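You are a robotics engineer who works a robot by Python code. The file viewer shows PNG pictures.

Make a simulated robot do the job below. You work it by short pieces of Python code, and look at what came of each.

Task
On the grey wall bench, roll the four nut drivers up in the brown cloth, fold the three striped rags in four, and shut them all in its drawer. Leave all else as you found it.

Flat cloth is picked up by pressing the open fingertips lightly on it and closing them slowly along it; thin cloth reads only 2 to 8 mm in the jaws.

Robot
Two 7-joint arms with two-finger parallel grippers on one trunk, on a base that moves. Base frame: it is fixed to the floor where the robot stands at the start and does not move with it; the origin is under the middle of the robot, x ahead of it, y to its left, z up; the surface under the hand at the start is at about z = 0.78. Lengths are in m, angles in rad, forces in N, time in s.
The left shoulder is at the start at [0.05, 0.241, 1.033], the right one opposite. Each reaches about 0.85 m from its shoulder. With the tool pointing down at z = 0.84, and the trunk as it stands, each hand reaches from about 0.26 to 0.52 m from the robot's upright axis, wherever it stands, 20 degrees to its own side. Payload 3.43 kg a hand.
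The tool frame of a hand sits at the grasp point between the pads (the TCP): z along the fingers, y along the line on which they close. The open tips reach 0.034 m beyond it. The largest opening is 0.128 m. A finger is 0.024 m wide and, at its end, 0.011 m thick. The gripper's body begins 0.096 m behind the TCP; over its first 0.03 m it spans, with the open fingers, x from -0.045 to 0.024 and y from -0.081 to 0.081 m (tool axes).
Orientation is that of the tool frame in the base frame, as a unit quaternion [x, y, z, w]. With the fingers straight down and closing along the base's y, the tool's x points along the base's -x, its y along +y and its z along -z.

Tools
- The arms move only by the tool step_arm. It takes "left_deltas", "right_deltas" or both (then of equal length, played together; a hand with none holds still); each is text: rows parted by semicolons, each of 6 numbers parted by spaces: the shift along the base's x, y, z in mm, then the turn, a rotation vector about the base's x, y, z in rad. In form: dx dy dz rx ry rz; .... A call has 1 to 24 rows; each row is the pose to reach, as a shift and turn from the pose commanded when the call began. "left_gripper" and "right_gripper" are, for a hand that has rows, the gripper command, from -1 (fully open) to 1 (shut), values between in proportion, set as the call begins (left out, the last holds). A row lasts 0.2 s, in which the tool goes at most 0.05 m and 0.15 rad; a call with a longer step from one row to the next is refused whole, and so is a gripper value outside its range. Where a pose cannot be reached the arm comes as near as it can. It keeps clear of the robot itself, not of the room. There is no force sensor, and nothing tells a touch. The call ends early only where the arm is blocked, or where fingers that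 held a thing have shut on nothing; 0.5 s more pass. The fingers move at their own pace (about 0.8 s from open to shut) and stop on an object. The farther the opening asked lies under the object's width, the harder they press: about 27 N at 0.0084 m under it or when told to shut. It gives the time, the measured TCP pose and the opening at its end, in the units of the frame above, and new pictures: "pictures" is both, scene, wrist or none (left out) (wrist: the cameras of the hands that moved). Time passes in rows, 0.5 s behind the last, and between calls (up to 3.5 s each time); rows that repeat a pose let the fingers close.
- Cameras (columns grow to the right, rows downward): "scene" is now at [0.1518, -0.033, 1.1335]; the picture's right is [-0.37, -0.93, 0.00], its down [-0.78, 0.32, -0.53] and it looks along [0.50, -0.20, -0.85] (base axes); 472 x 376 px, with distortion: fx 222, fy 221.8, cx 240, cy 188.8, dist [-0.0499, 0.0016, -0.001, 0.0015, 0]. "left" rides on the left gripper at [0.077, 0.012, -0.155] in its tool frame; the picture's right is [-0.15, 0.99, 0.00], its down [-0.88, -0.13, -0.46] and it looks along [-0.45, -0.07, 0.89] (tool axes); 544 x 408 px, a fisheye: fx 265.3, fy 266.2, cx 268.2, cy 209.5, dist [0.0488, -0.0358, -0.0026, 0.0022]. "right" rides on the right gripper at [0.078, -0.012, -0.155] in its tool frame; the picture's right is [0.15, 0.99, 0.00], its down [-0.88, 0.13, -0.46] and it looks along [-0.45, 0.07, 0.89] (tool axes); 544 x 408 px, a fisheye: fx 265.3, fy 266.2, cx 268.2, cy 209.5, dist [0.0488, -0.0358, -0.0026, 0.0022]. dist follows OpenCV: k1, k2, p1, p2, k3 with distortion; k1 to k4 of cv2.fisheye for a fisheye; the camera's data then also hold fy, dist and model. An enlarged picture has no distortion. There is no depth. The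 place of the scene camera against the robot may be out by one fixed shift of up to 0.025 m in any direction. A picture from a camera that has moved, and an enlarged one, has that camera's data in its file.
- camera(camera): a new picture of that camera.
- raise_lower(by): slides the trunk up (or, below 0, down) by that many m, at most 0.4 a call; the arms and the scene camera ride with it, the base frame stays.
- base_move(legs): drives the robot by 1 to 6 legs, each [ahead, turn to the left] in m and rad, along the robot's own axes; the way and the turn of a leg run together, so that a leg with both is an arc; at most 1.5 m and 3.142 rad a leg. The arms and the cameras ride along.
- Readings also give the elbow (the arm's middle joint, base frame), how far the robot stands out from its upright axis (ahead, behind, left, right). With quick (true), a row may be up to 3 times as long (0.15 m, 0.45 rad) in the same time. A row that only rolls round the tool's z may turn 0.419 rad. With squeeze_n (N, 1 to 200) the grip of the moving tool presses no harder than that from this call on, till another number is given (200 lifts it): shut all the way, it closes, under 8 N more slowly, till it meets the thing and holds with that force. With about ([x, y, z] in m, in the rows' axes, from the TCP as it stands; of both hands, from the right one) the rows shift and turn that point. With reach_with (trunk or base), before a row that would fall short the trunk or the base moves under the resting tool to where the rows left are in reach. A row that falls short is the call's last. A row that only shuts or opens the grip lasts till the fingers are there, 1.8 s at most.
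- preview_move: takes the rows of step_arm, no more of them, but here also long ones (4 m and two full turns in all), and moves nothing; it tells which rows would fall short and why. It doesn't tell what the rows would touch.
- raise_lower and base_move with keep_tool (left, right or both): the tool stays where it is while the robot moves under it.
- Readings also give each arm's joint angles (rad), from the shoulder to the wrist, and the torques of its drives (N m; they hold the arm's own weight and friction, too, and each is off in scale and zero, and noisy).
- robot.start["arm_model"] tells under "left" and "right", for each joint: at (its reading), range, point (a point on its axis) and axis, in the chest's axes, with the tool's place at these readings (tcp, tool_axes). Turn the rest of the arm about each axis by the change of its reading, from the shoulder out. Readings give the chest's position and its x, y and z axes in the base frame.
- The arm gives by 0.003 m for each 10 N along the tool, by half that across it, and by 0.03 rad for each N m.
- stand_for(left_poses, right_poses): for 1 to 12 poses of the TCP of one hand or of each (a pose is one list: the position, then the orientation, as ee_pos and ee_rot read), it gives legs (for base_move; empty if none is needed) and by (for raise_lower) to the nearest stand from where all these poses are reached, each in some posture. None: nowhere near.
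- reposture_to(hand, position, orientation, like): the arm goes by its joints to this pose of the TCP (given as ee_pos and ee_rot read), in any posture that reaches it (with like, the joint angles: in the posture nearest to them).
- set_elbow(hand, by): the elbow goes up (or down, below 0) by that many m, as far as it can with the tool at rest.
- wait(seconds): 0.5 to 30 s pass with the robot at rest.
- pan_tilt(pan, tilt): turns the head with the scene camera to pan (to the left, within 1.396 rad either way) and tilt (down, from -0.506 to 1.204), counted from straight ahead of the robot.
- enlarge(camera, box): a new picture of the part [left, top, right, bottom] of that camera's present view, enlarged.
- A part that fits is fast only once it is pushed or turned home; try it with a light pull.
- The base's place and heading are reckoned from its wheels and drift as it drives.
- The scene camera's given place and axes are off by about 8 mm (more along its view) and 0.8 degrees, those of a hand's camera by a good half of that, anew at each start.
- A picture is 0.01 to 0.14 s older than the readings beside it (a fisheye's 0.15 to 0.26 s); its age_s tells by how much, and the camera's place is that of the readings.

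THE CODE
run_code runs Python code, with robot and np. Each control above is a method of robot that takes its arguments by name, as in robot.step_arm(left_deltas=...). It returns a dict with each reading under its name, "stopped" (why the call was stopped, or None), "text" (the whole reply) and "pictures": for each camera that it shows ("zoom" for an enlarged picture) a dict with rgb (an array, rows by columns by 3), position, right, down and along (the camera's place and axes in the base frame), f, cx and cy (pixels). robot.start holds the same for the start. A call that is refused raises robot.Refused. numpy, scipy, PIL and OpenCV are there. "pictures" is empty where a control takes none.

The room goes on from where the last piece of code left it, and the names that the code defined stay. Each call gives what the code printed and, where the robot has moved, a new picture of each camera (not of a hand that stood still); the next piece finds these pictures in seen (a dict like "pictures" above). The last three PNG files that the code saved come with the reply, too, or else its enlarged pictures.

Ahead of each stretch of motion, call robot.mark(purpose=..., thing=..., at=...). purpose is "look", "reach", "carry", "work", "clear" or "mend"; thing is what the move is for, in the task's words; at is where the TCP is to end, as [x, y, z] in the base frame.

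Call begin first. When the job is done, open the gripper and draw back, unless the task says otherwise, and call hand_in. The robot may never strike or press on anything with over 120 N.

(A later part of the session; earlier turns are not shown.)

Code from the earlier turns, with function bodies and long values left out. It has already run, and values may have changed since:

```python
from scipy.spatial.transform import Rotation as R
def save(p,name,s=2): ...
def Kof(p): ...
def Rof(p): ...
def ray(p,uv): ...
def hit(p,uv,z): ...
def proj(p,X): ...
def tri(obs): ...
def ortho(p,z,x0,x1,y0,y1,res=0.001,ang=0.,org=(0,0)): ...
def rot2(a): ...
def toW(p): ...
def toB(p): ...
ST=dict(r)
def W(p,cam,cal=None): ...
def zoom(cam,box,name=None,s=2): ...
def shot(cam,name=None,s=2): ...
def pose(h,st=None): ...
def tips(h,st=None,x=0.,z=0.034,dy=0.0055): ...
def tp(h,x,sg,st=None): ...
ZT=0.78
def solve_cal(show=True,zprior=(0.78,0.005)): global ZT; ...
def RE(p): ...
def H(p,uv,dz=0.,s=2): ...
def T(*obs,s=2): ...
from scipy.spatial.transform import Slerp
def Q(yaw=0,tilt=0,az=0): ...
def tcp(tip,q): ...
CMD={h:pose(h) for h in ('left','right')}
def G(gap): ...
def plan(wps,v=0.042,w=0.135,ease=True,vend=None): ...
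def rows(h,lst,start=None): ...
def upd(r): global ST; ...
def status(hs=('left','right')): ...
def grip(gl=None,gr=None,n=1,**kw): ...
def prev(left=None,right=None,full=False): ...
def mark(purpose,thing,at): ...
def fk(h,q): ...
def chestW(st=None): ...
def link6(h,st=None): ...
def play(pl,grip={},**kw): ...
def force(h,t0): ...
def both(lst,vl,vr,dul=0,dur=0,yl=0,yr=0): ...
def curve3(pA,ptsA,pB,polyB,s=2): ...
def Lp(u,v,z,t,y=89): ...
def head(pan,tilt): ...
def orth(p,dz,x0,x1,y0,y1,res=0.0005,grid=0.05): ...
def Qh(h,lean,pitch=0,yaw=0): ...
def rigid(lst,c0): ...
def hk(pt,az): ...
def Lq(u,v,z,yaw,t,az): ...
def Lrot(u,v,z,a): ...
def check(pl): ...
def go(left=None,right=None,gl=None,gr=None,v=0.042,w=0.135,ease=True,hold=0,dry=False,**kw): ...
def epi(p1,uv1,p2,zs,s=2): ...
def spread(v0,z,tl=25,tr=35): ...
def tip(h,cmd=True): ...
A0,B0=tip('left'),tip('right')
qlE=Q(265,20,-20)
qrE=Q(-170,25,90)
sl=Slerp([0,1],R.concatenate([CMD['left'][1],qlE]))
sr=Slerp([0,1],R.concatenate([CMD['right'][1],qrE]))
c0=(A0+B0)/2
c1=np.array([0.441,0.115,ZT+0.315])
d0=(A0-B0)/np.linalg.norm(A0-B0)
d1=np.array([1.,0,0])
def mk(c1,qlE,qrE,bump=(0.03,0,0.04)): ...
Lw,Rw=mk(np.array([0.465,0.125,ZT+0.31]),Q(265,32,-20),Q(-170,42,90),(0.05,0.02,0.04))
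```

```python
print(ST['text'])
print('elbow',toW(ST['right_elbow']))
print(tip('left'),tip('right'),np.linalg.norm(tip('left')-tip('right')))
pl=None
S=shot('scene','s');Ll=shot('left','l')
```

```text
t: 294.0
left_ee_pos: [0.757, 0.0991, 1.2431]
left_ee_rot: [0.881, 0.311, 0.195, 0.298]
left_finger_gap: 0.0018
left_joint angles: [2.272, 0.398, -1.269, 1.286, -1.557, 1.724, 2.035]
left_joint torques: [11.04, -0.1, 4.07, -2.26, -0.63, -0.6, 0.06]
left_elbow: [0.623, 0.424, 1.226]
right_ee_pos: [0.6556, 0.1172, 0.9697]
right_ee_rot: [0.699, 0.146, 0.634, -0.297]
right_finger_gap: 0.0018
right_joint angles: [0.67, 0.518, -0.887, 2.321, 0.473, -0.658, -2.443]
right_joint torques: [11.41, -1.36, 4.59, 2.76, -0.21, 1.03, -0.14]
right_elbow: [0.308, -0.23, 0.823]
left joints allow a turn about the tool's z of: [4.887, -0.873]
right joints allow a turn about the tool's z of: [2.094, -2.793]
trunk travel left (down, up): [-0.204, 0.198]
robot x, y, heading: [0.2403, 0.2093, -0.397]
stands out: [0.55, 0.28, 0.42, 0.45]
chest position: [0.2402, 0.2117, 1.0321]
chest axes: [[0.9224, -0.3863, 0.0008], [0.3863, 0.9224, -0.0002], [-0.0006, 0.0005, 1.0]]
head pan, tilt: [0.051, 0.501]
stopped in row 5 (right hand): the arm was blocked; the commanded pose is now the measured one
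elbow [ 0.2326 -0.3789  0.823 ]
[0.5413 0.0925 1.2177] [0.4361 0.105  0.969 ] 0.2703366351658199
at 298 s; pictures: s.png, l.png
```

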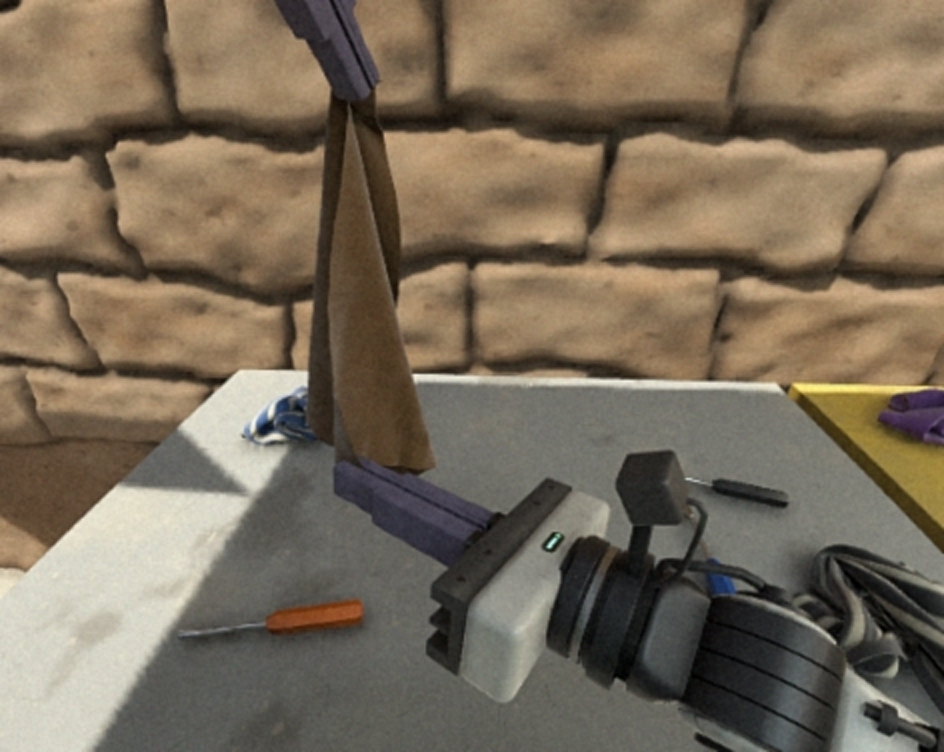

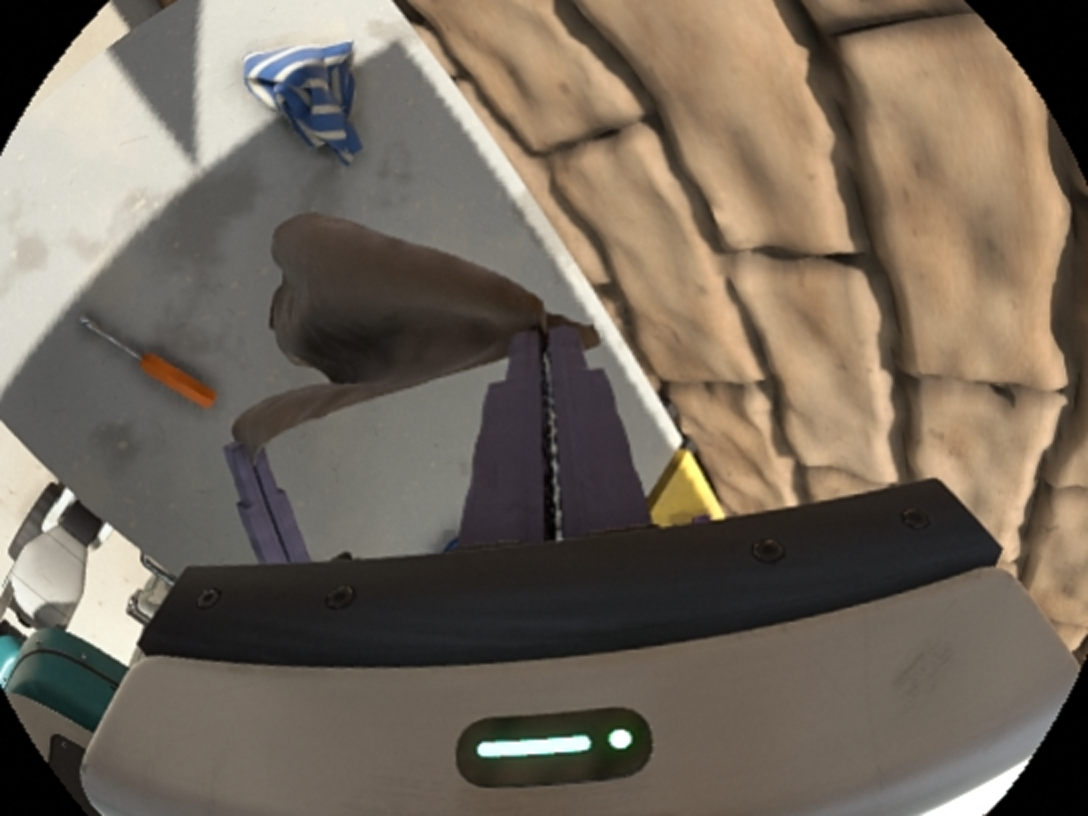

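```python
mark('mend','right elbow away from the bench edge',CMD['right'][0])
r=robot.set_elbow(hand='right',by=0.2);upd(r);print(r['text'])
print('elbow',toW(ST['right_elbow']));status()
def elb(): print('elbows',toW(ST['left_elbow']),toW(ST['right_elbow']))
```

```text
t: 299.4
left_ee_pos: [0.7563, 0.1006, 1.2429]
left_ee_rot: [0.881, 0.311, 0.195, 0.298]
left_finger_gap: 0.0018
left_joint angles: [2.271, 0.398, -1.267, 1.288, -1.557, 1.724, 2.037]
left_joint torques: [11.04, 0.51, 4.13, -2.37, -0.56, -0.57, 0.09]
left_elbow: [0.623, 0.424, 1.225]
right_ee_pos: [0.6554, 0.1187, 0.9695]
right_ee_rot: [0.698, 0.147, 0.635, -0.296]
right_finger_gap: 0.0018
right_joint angles: [0.709, 0.543, -0.929, 2.321, 0.435, -0.639, -2.379]
right_joint torques: [12.01, -0.27, 5.11, 2.34, -0.22, 1.01, -0.16]
right_elbow: [0.31, -0.238, 0.832]
right hand out of reach, approached as far as the arm can: row 1
trunk travel left (down, up): [-0.203, 0.198]
robot x, y, heading: [0.2403, 0.2094, -0.397]
stands out: [0.55, 0.28, 0.42, 0.46]
chest position: [0.2397, 0.2127, 1.032]
chest axes: [[0.9224, -0.3863, 0.0019], [0.3863, 0.9224, -0.0012], [-0.0013, 0.0019, 1.0]]
head pan, tilt: [0.051, 0.501]
stopped (right hand): the arm was blocked; the commanded pose is now the measured one
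elbow [ 0.2375 -0.3855  0.832 ]
left pos [0.5182 0.0993 1.2429] err mm [-1.2  1.1 -0.2] rot err 0.000 gap 0.0018 q [2.271, 0.398, -1.267, 1.288, -1.557, 1.724, 2.037]
right pos [0.4182 0.077  0.9695] err mm [-0.8  1.3 -0.2] rot err 0.004 gap 0.0018 q [0.709, 0.543, -0.929, 2.321, 0.435, -0.639, -2.379]
t 299.4 chest z 1.032
at 300 s; pictures: scene
```

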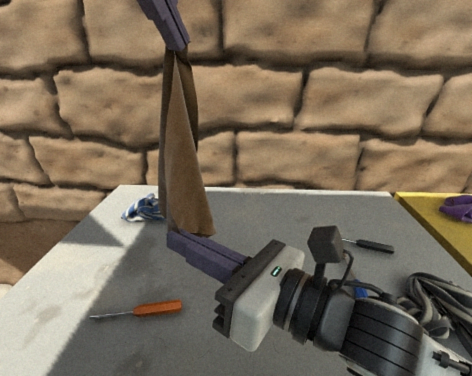

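```python
mark('look','right elbow at the bench edge',CMD['right'][0])
S=head(-1.1,0.8); save(S,'s',2)
print(robot.wait(seconds=0.5)['text'])
```

```text
t: 302.2
left_ee_pos: [0.7563, 0.1007, 1.2436]
left_ee_rot: [0.881, 0.311, 0.194, 0.298]
left_finger_gap: 0.0018
left_joint angles: [2.272, 0.396, -1.267, 1.285, -1.557, 1.726, 2.035]
left_joint torques: [11.14, 0.19, 4.41, -2.29, -0.62, -0.63, 0.09]
left_elbow: [0.622, 0.424, 1.226]
right_ee_pos: [0.6554, 0.1189, 0.9692]
right_ee_rot: [0.699, 0.147, 0.635, -0.296]
right_finger_gap: 0.0018
right_joint angles: [0.709, 0.543, -0.929, 2.32, 0.436, -0.637, -2.379]
right_joint torques: [12.04, 0.06, 4.95, 2.56, -0.29, 0.95, -0.09]
right_elbow: [0.31, -0.238, 0.832]
trunk travel left (down, up): [-0.203, 0.198]
robot x, y, heading: [0.2404, 0.2093, -0.397]
stands out: [0.55, 0.28, 0.42, 0.46]
chest position: [0.2397, 0.2128, 1.0319]
chest axes: [[0.9224, -0.3862, 0.0019], [0.3862, 0.9224, -0.0014], [-0.0012, 0.002, 1.0]]
head pan, tilt: [-1.1, 0.799]
at 302 s; pictures: scene, s.png
```

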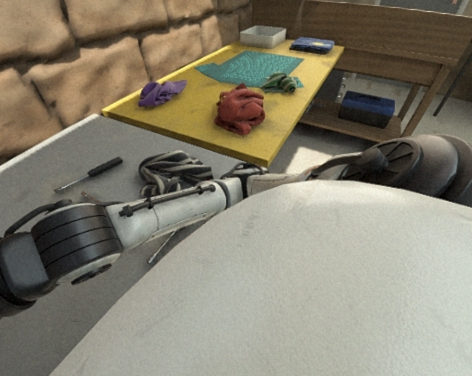

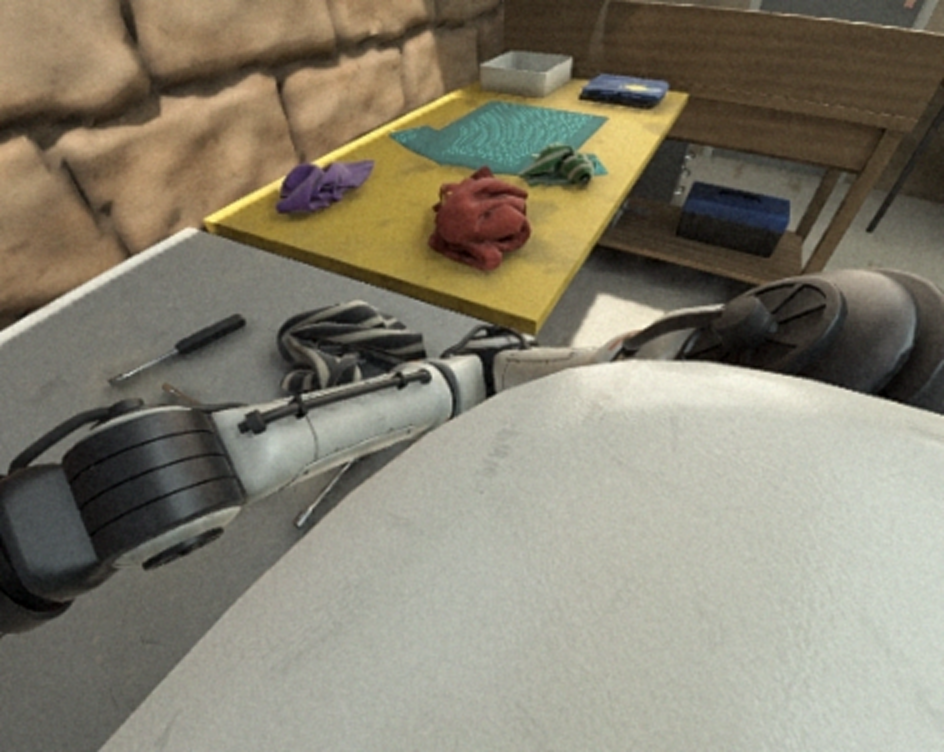

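```python
mark('mend','right elbow away from the bench edge',CMD['right'][0]+np.array([-0.03,0,0]))
r=robot.base_move(legs=[[-0.03,0]]);upd(r);print(r['text'])
for h in CMD: CMD[h]=pose(h)
elb()
```

```text
t: 303.5
left_ee_pos: [0.7309, 0.1102, 1.2431]
left_ee_rot: [0.881, 0.312, 0.195, 0.297]
left_finger_gap: 0.0018
left_joint angles: [2.272, 0.396, -1.267, 1.283, -1.557, 1.726, 2.033]
left_joint torques: [11.54, -0.03, 4.24, -1.89, -0.58, -0.65, 0.1]
left_elbow: [0.596, 0.435, 1.226]
right_ee_pos: [0.63, 0.1283, 0.9696]
right_ee_rot: [0.698, 0.147, 0.635, -0.297]
right_finger_gap: 0.0018
right_joint angles: [0.712, 0.543, -0.929, 2.32, 0.438, -0.637, -2.381]
right_joint torques: [9.17, -0.68, 4.62, 2.9, -0.39, 0.88, -0.08]
right_elbow: [0.284, -0.227, 0.833]
trunk travel left (down, up): [-0.203, 0.198]
robot x, y, heading: [0.2138, 0.2216, -0.393]
stands out: [0.56, 0.28, 0.41, 0.46]
chest position: [0.2139, 0.2222, 1.0319]
chest axes: [[0.9227, -0.3855, 0.0003], [0.3855, 0.9227, 0.0], [-0.0003, 0.0001, 1.0]]
head pan, tilt: [-1.1, 0.799]
elbows [0.2411 0.3457 1.226 ] [ 0.2093 -0.3854  0.833 ]
at 304 s; pictures: scene, right, left
```

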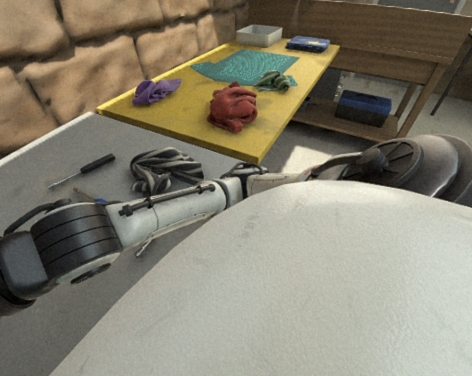

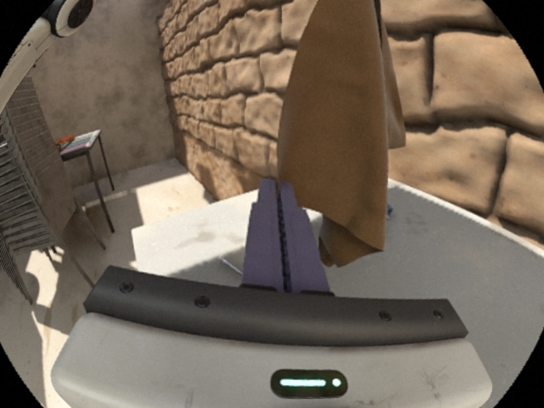

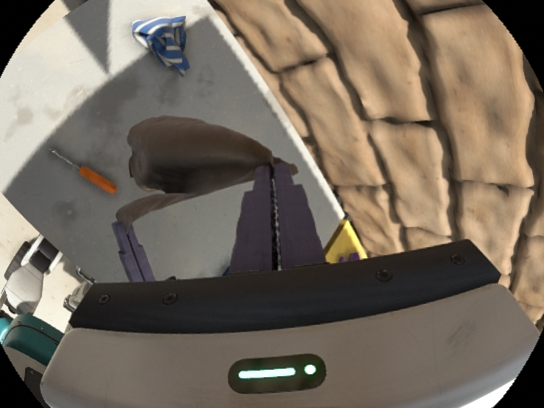

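```python
Zg=zoom('scene',[250,60,310,108],'z1'); Zy=zoom('scene',[120,20,350,150],'z2')
r=robot.set_elbow(hand='right',by=0.2);upd(r);print(r['stopped'],r['text'].split('\n')[-1])
elb();status()
```

```text
None head pan, tilt: [-1.1, 0.799]
elbows [0.2411 0.3457 1.226 ] [ 0.2727 -0.4228  1.032 ]
left pos [0.4912 0.098  1.2428] err mm [ 0.1 -0.3 -0.3] rot err 0.002 gap 0.0018 q [2.272, 0.398, -1.267, 1.285, -1.557, 1.726, 2.035]
right pos [0.3912 0.0758 0.969 ] err mm [ 0.2 -0.2 -0.6] rot err 0.000 gap 0.0018 q [1.592, 0.695, -1.827, 2.32, -0.394, -0.616, -1.037]
t 310.5 chest z 1.0322
at 311 s; pictures: scene, z1.png, z2.png
```

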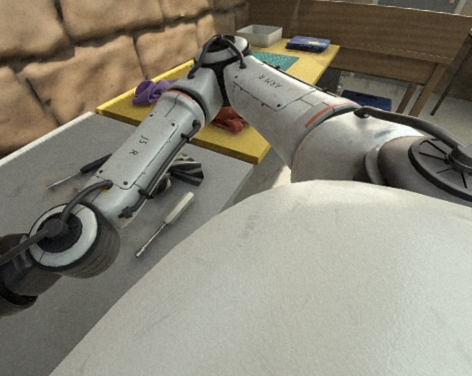

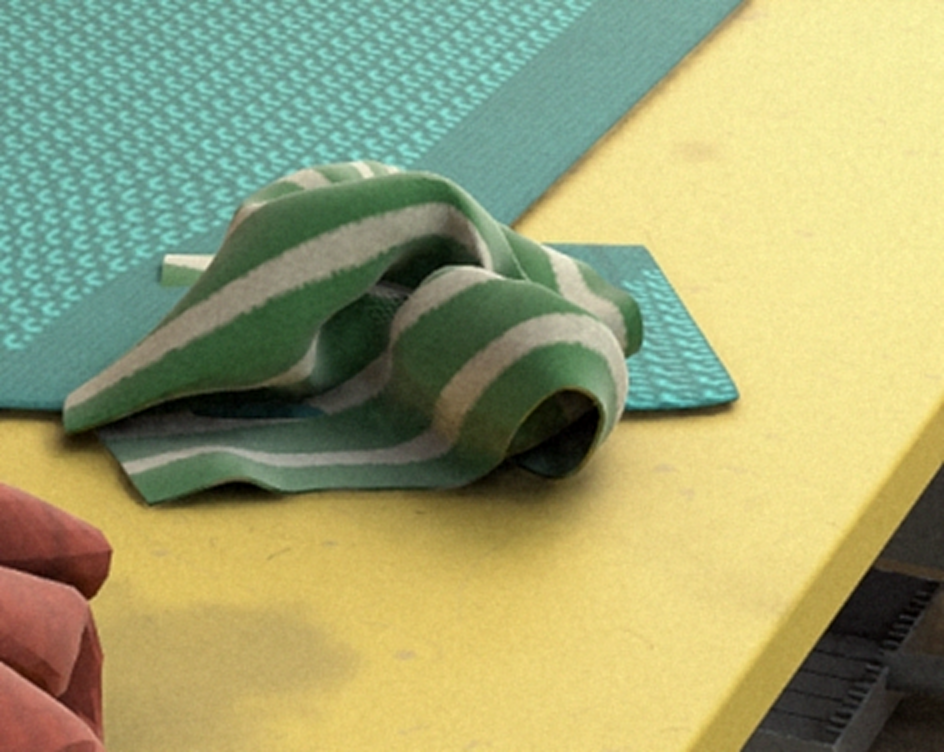

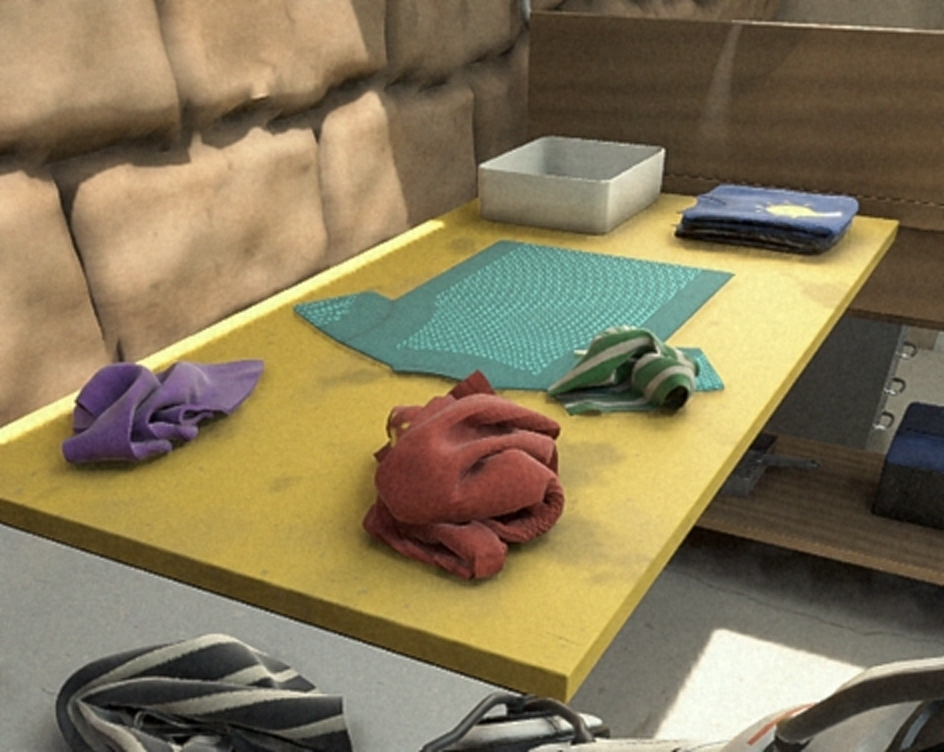

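```python
print('green rag',H(Zy,(625,390),0.02),H(Zy,(570,700),0.02))
A0,B0=tip('left'),tip('right'); print(A0,B0,np.linalg.norm(A0-B0))
c0=(A0+B0)/2; d0=(A0-B0)/np.linalg.norm(A0-B0)
def mk(c1,qlE,qrE,bump=(0.03,0,0.04)):
    sl=Slerp([0,1],R.concatenate([CMD['left'][1],qlE])); sr=Slerp([0,1],R.concatenate([CMD['right'][1],qrE]))
    Lw=[];Rw=[]
    for f in (0.25,0.5,0.75,1.0):
        om=np.arccos(d0@d1); d=(np.sin((1-f)*om)*d0+np.sin(f*om)*d1)/np.sin(om)
        c=c0+(c1-c0)*f+np.array(bump)*np.sin(np.pi*f)
        Ld=0.270+0.002*f
        Lw.append((tcp(c+d*Ld/2,sl(f)),sl(f))); Rw.append((tcp(c-d*Ld/2,sr(f)),sr(f)))
    return Lw,Rw
Lw,Rw=mk(np.array([0.45,0.125,ZT+0.31]),Q(265,32,-20),Q(-170,42,90),(0.025,0.01,0.025))
go(left=Lw,right=Rw,dry=True)
S=head(0.05,0.62)
mark('carry','brown cloth, spread between the hands',Rw[-1][0])
go(left=Lw,right=Rw,v=0.038,w=0.125)
status();elb()
```

```text
green rag [[ 0.3909 -0.9805  0.7986]] [[ 0.2456 -0.5072  0.7986]]
[0.5129 0.0927 1.2177] [0.4082 0.1054 0.969 ] 0.270144622857717
11 rows: every row is in reach
left pos [0.5691 0.1311 1.1173] err mm [-0.  -0.  -0.1] rot err 0.003 gap 0.0018 q [2.021, 0.456, -1.333, 1.229, -1.573, 1.609, 2.297]
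right pos [0.314  0.1023 1.1135] err mm [-0.   0.  -0.3] rot err 0.005 gap 0.0018 q [2.899, 0.15, -2.34, 1.707, 0.333, 0.894, 0.379]
t 315.7 chest z 1.0321
elbows [0.2767 0.3617 1.161 ] [ 0.1084 -0.2716  1.328 ]
at 316 s; pictures: scene, right, left
```

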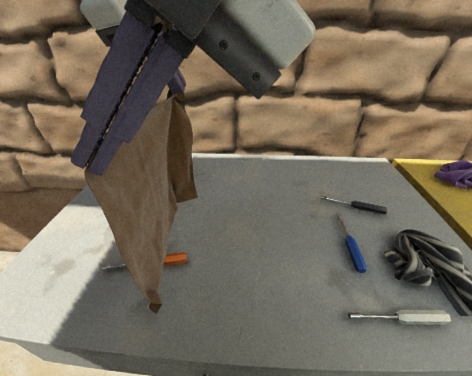

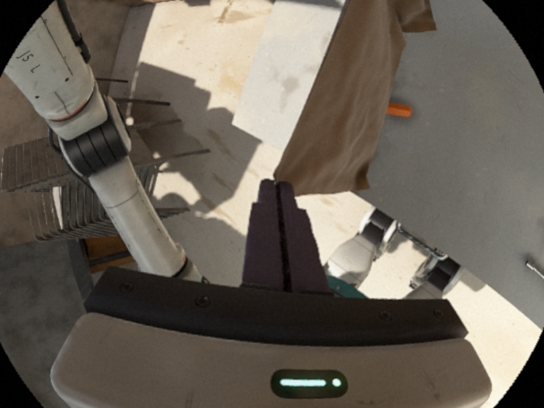

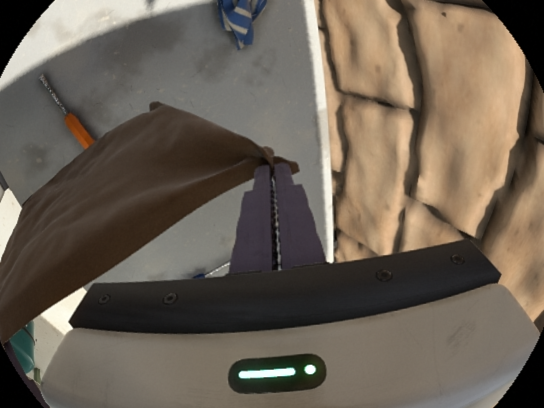

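```python
Z1=zoom('scene',[40,60,300,330],'z1');Rr=shot('right','r');Ll=shot('left','l')
```

```text
at 320 s; pictures: z1.png, r.png, l.png
```

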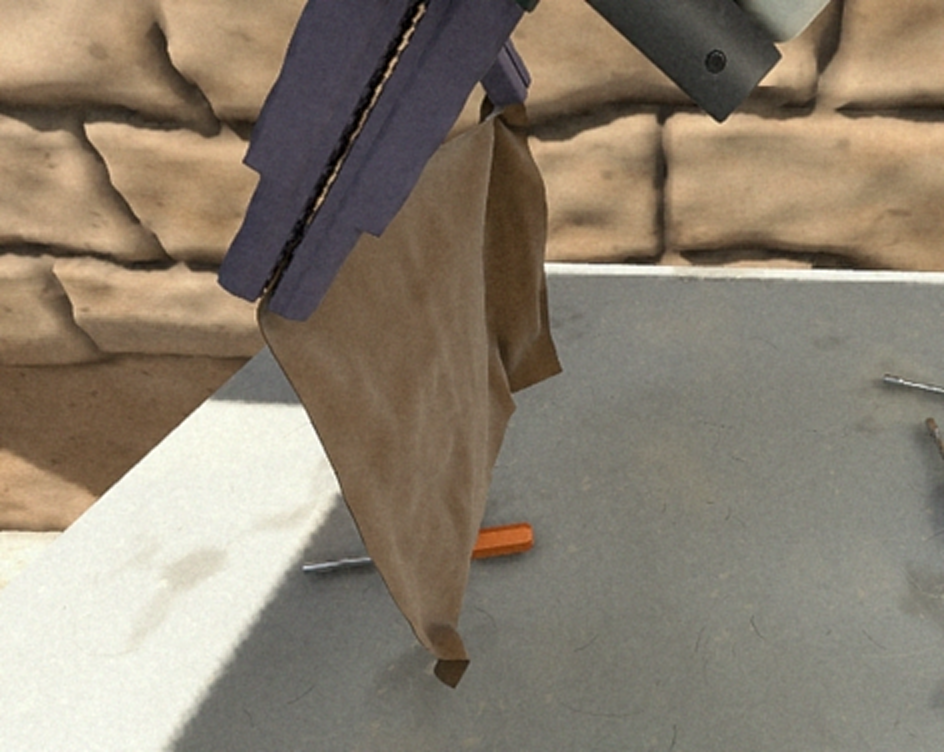

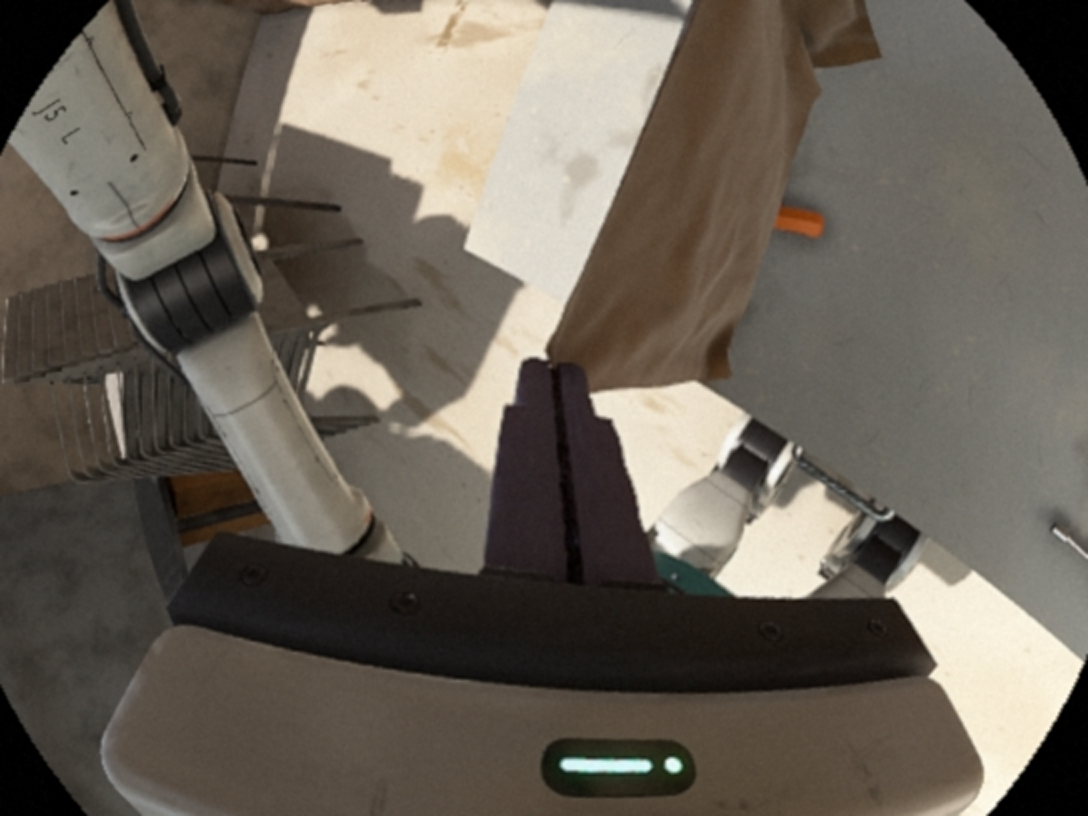

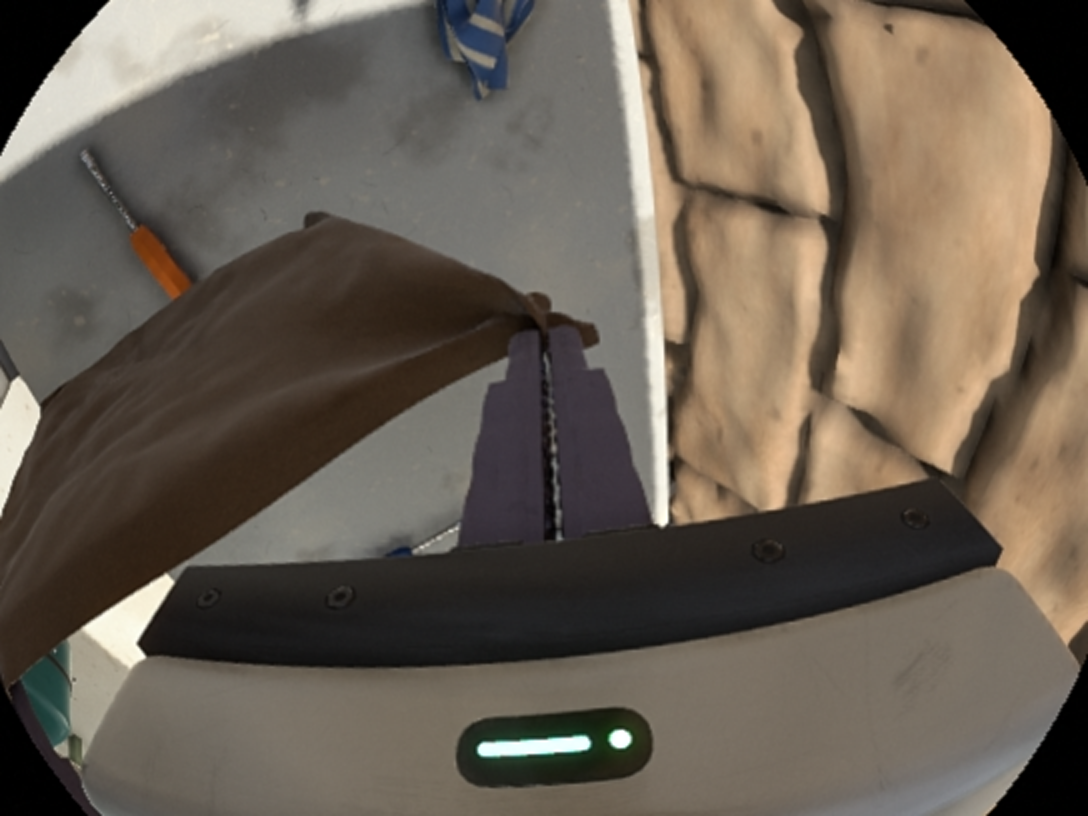

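```python
print('C',T((Z1,(562,372)),(Rr,(881,57))))
print('pleat',T((Z1,(515,405)),(Rr,(820,92))))
print('D',T((Z1,(453,688)),(Rr,(730,377))))
print('C in left',proj(RE(Ll),T((Z1,(562,372)),(Rr,(881,57)))[0])*2)
print('pleat in left',proj(RE(Ll),T((Z1,(515,405)),(Rr,(820,92)))[0])*2)
for uv in((315,213),(540,296),(597,335)):
    print(uv,[np.round(H(Ll,uv,dz),3) for dz in (0.04,0.07,0.1)])
Z2=zoom('right',[350,0,470,90],'z2')
```

```text
C (array([0.5809, 0.1149, 0.848 ]), [0.0032624246396525513, 0.003262424639652573])
pleat (array([0.5347, 0.149 , 0.8462]), [0.00095621802534362, 0.0009562180253436165])
D (array([0.3015, 0.1211, 0.8482]), [0.001934692956201173, 0.0019346929562012005])
C in left [[372.888  259.4904]]
pleat in left [[299.8228 241.8719]]
(315, 213) [array([[0.555, 0.16 , 0.819]]), array([[0.552, 0.165, 0.849]]), array([[0.548, 0.17 , 0.879]])]
(540, 296) [array([[0.729, 0.012, 0.819]]), array([[0.713, 0.027, 0.849]]), array([[0.697, 0.043, 0.879]])]
(597, 335) [array([[ 0.788, -0.06 ,  0.819]]), array([[ 0.768, -0.039,  0.849]]), array([[ 0.748, -0.018,  0.879]])]
at 320 s; pictures: z2.png
```

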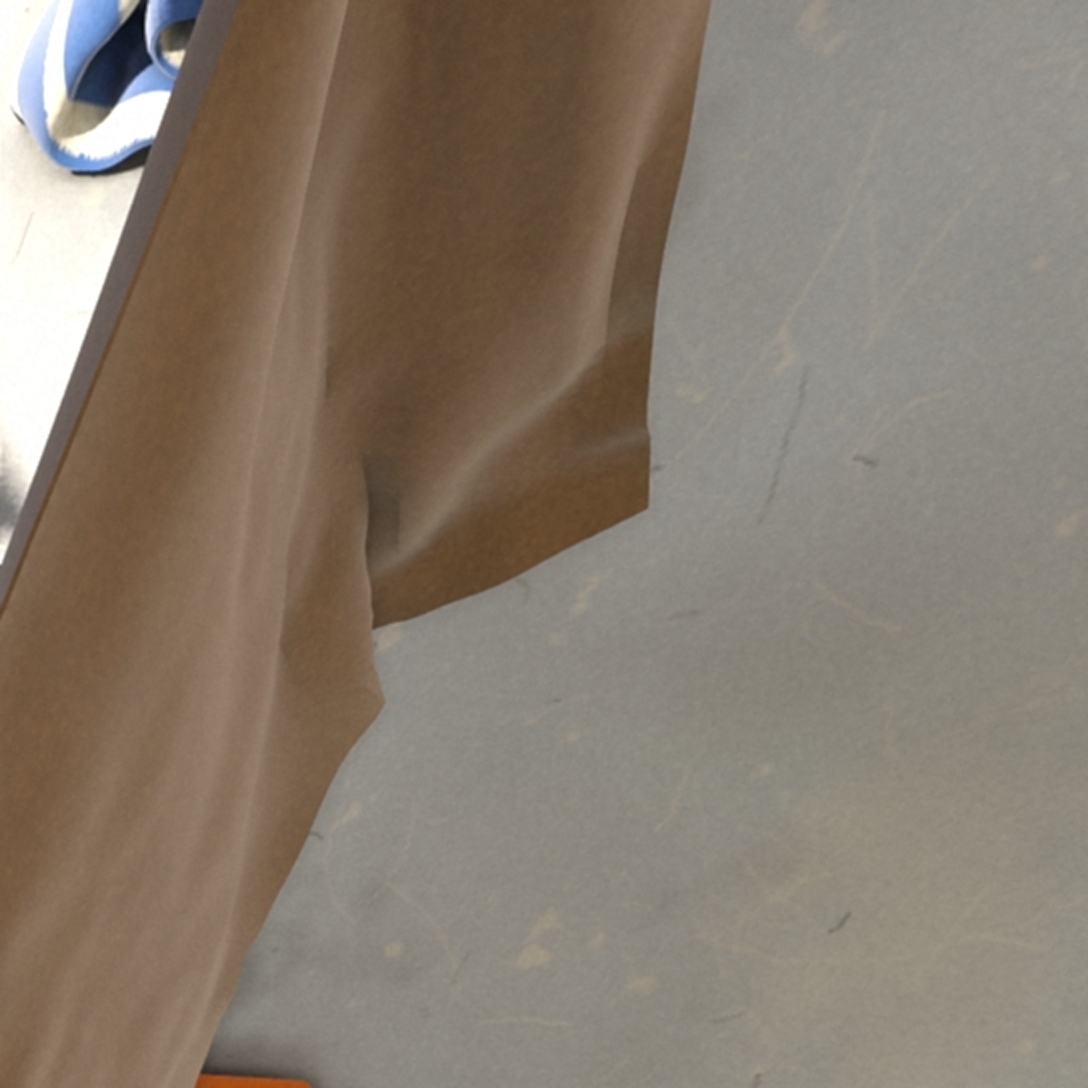

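```python
def lay(v0,z,uc,tl,tr):
    ql=Q(265,tl,-20); qr=Q(-172,tr,90)
    return (tcp([uc+0.136,v0,ZT+z],ql),ql),(tcp([uc-0.136,v0,ZT+z],qr),qr)
P=[lay(*a) for a in((0.105,0.245,0.452,32,42),(0.03,0.175,0.448,32,42),(-0.06,0.095,0.445,32,42),(-0.125,0.04,0.443,32,42),(-0.158,0.017,0.442,32,42))]
Lw=[p[0] for p in P];Rw=[p[1] for p in P]
go(left=Lw,right=Rw,dry=True)
mark('carry','brown cloth, laid flat on the bench',Rw[-1][0])
go(left=Lw,right=Rw,v=0.033)
status();elb()
S=head(0,0.85);save(S,'s',2);Ll=shot('left','l')
```

```text
11 rows: every row is in reach
left pos [ 0.5616 -0.1523  0.8241] err mm [ 0.5 -0.5 -0.3] rot err 0.003 gap 0.0018 q [1.588, -0.192, -1.627, 1.025, -1.974, 1.183, 2.793]
right pos [ 0.3057 -0.1811  0.8209] err mm [-0.3 -0.3  0.1] rot err 0.004 gap 0.0018 q [1.995, 1.393, -2.161, 2.232, -1.002, 0.911, 0.412]
t 323.4 chest z 1.0319
elbows [0.3213 0.1646 1.036 ] [ 0.0913 -0.5412  1.051 ]
at 325 s; pictures: scene, right, left, s.png, l.png
```

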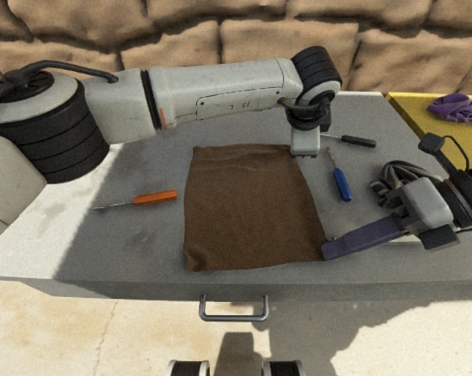

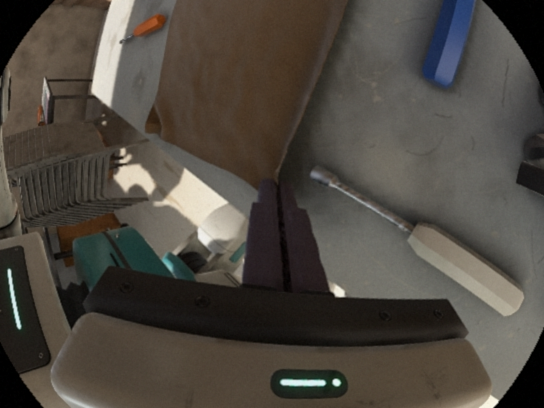

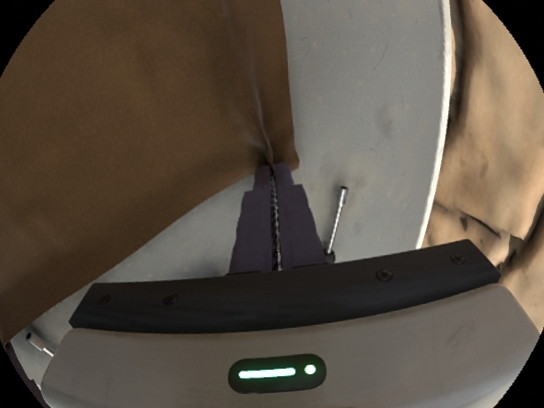

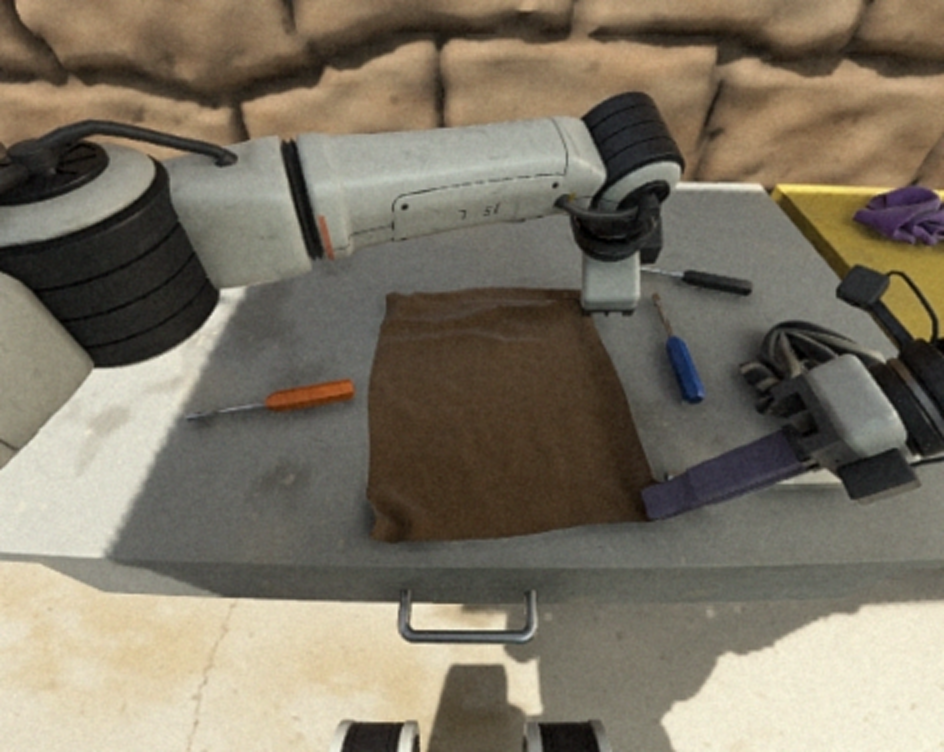

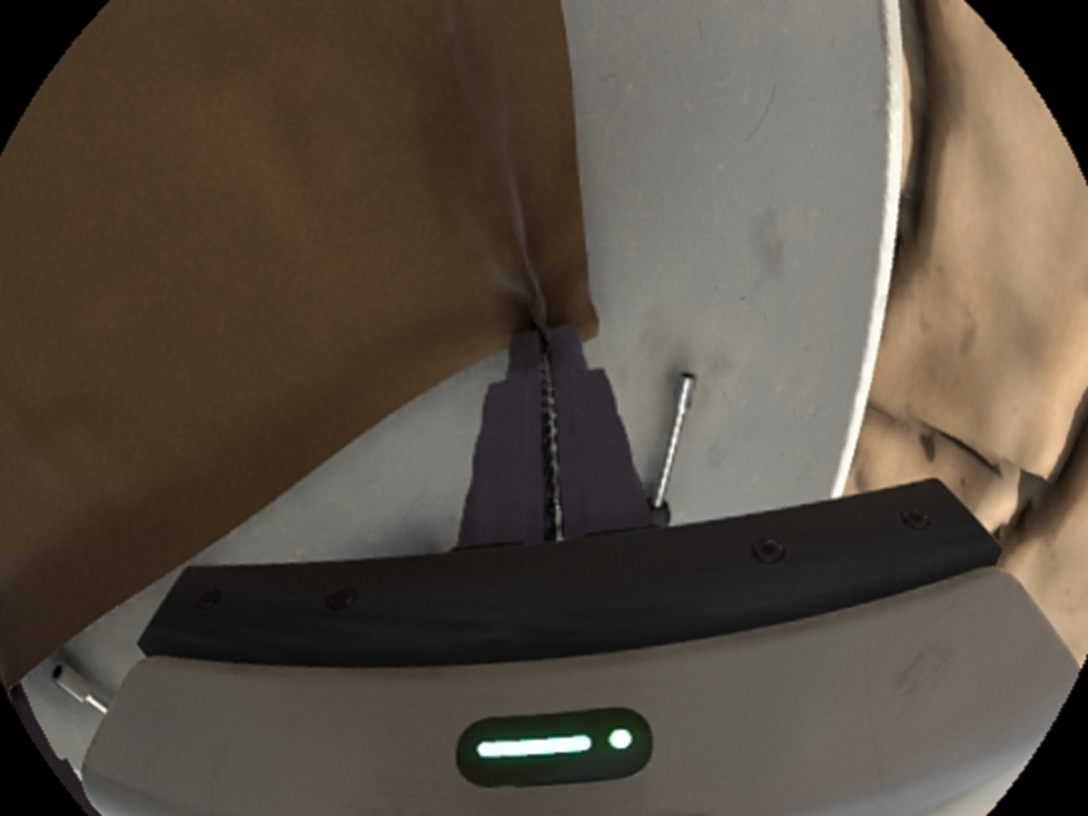

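```python
from PIL import Image
Zs=zoom('scene',[80,110,400,290],None)
im=orth(Zs,0.003,0.25,0.72,-0.42,0.35,res=0.0007);Image.fromarray(im).save('o.png')
Za=zoom('scene',[85,180,190,220],'z1');Zb=zoom('right',[290,140,544,330],'z2')
```

```text
at 325 s; pictures: o.png, z1.png, z2.png
```

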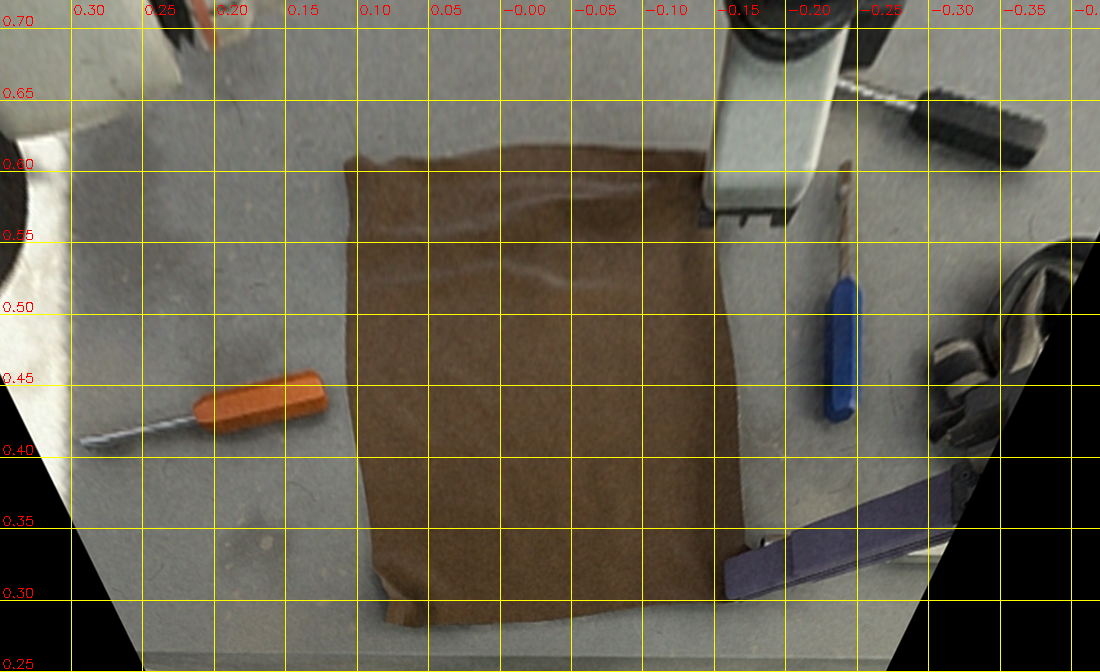

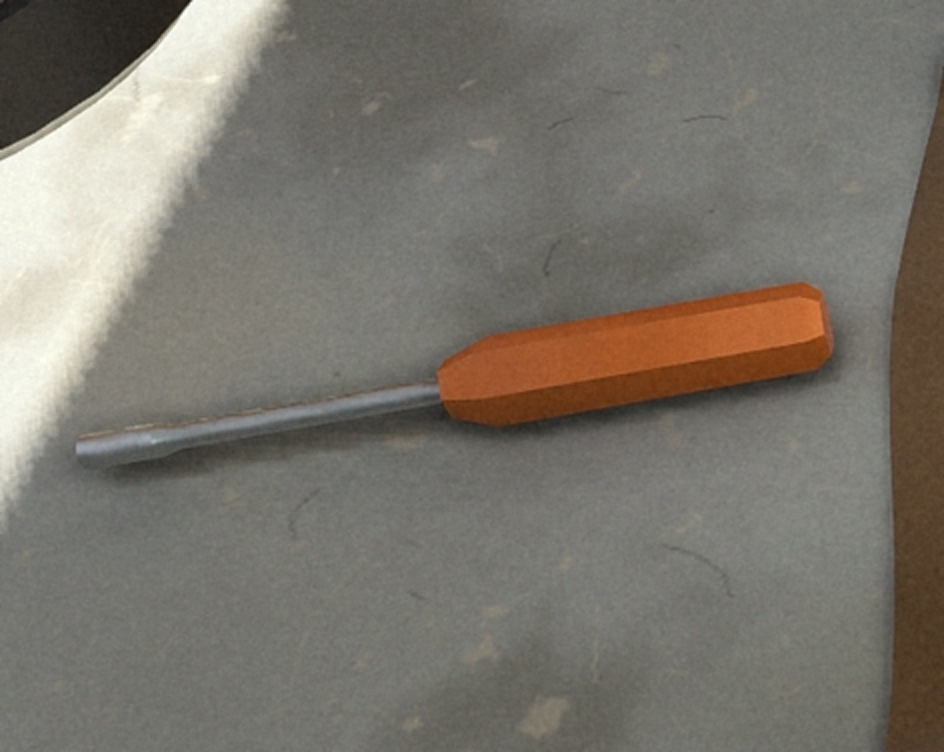

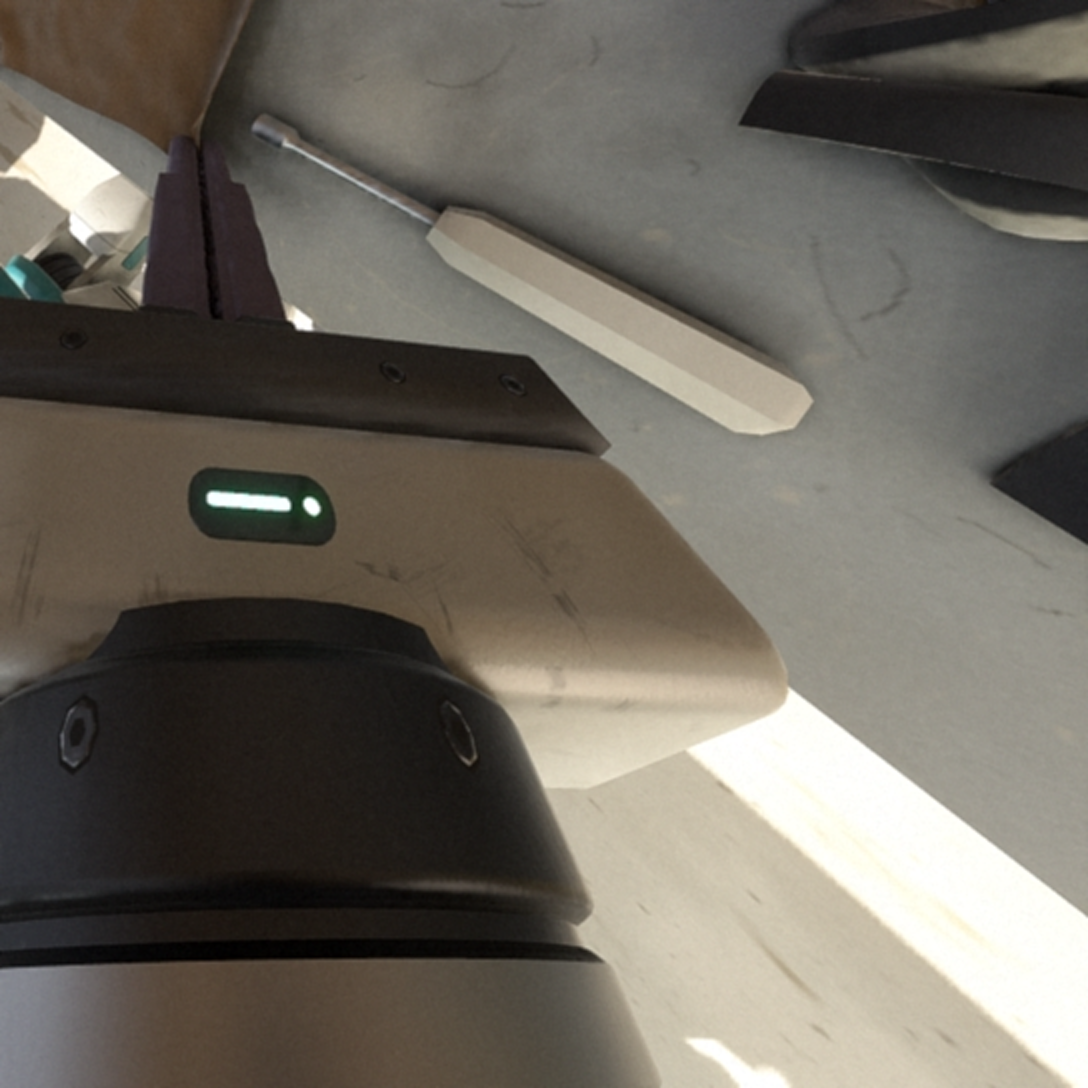

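```python
def drv(p,butt,tipp,dz=0.0105):
    b=H(p,butt,dz).ravel();t=H(p,tipp,dz).ravel();d=(t-b);L=np.linalg.norm(d);d/=L
    print('butt',b,'tip',t,'L %.3f az %.1f'%(L,np.degrees(np.arctan2(d[1],d[0]))));return b,t,d
ob,ot,od=drv(Za,(826,326),(80,452))
wb,wt,wd=drv(Zb,(786,412),(256,126))
Zc=zoom('scene',[315,125,385,210],'z1'); Zd=zoom('left',[300,170,390,270],'z2')
```

```text
butt [0.4399 0.1201 0.7891] tip [0.4037 0.2852 0.7891] L 0.169 az 102.4
butt [ 0.3343 -0.3492  0.7891] tip [ 0.3347 -0.1794  0.7891] L 0.170 az 89.9
at 325 s; pictures: z1.png, z2.png
```

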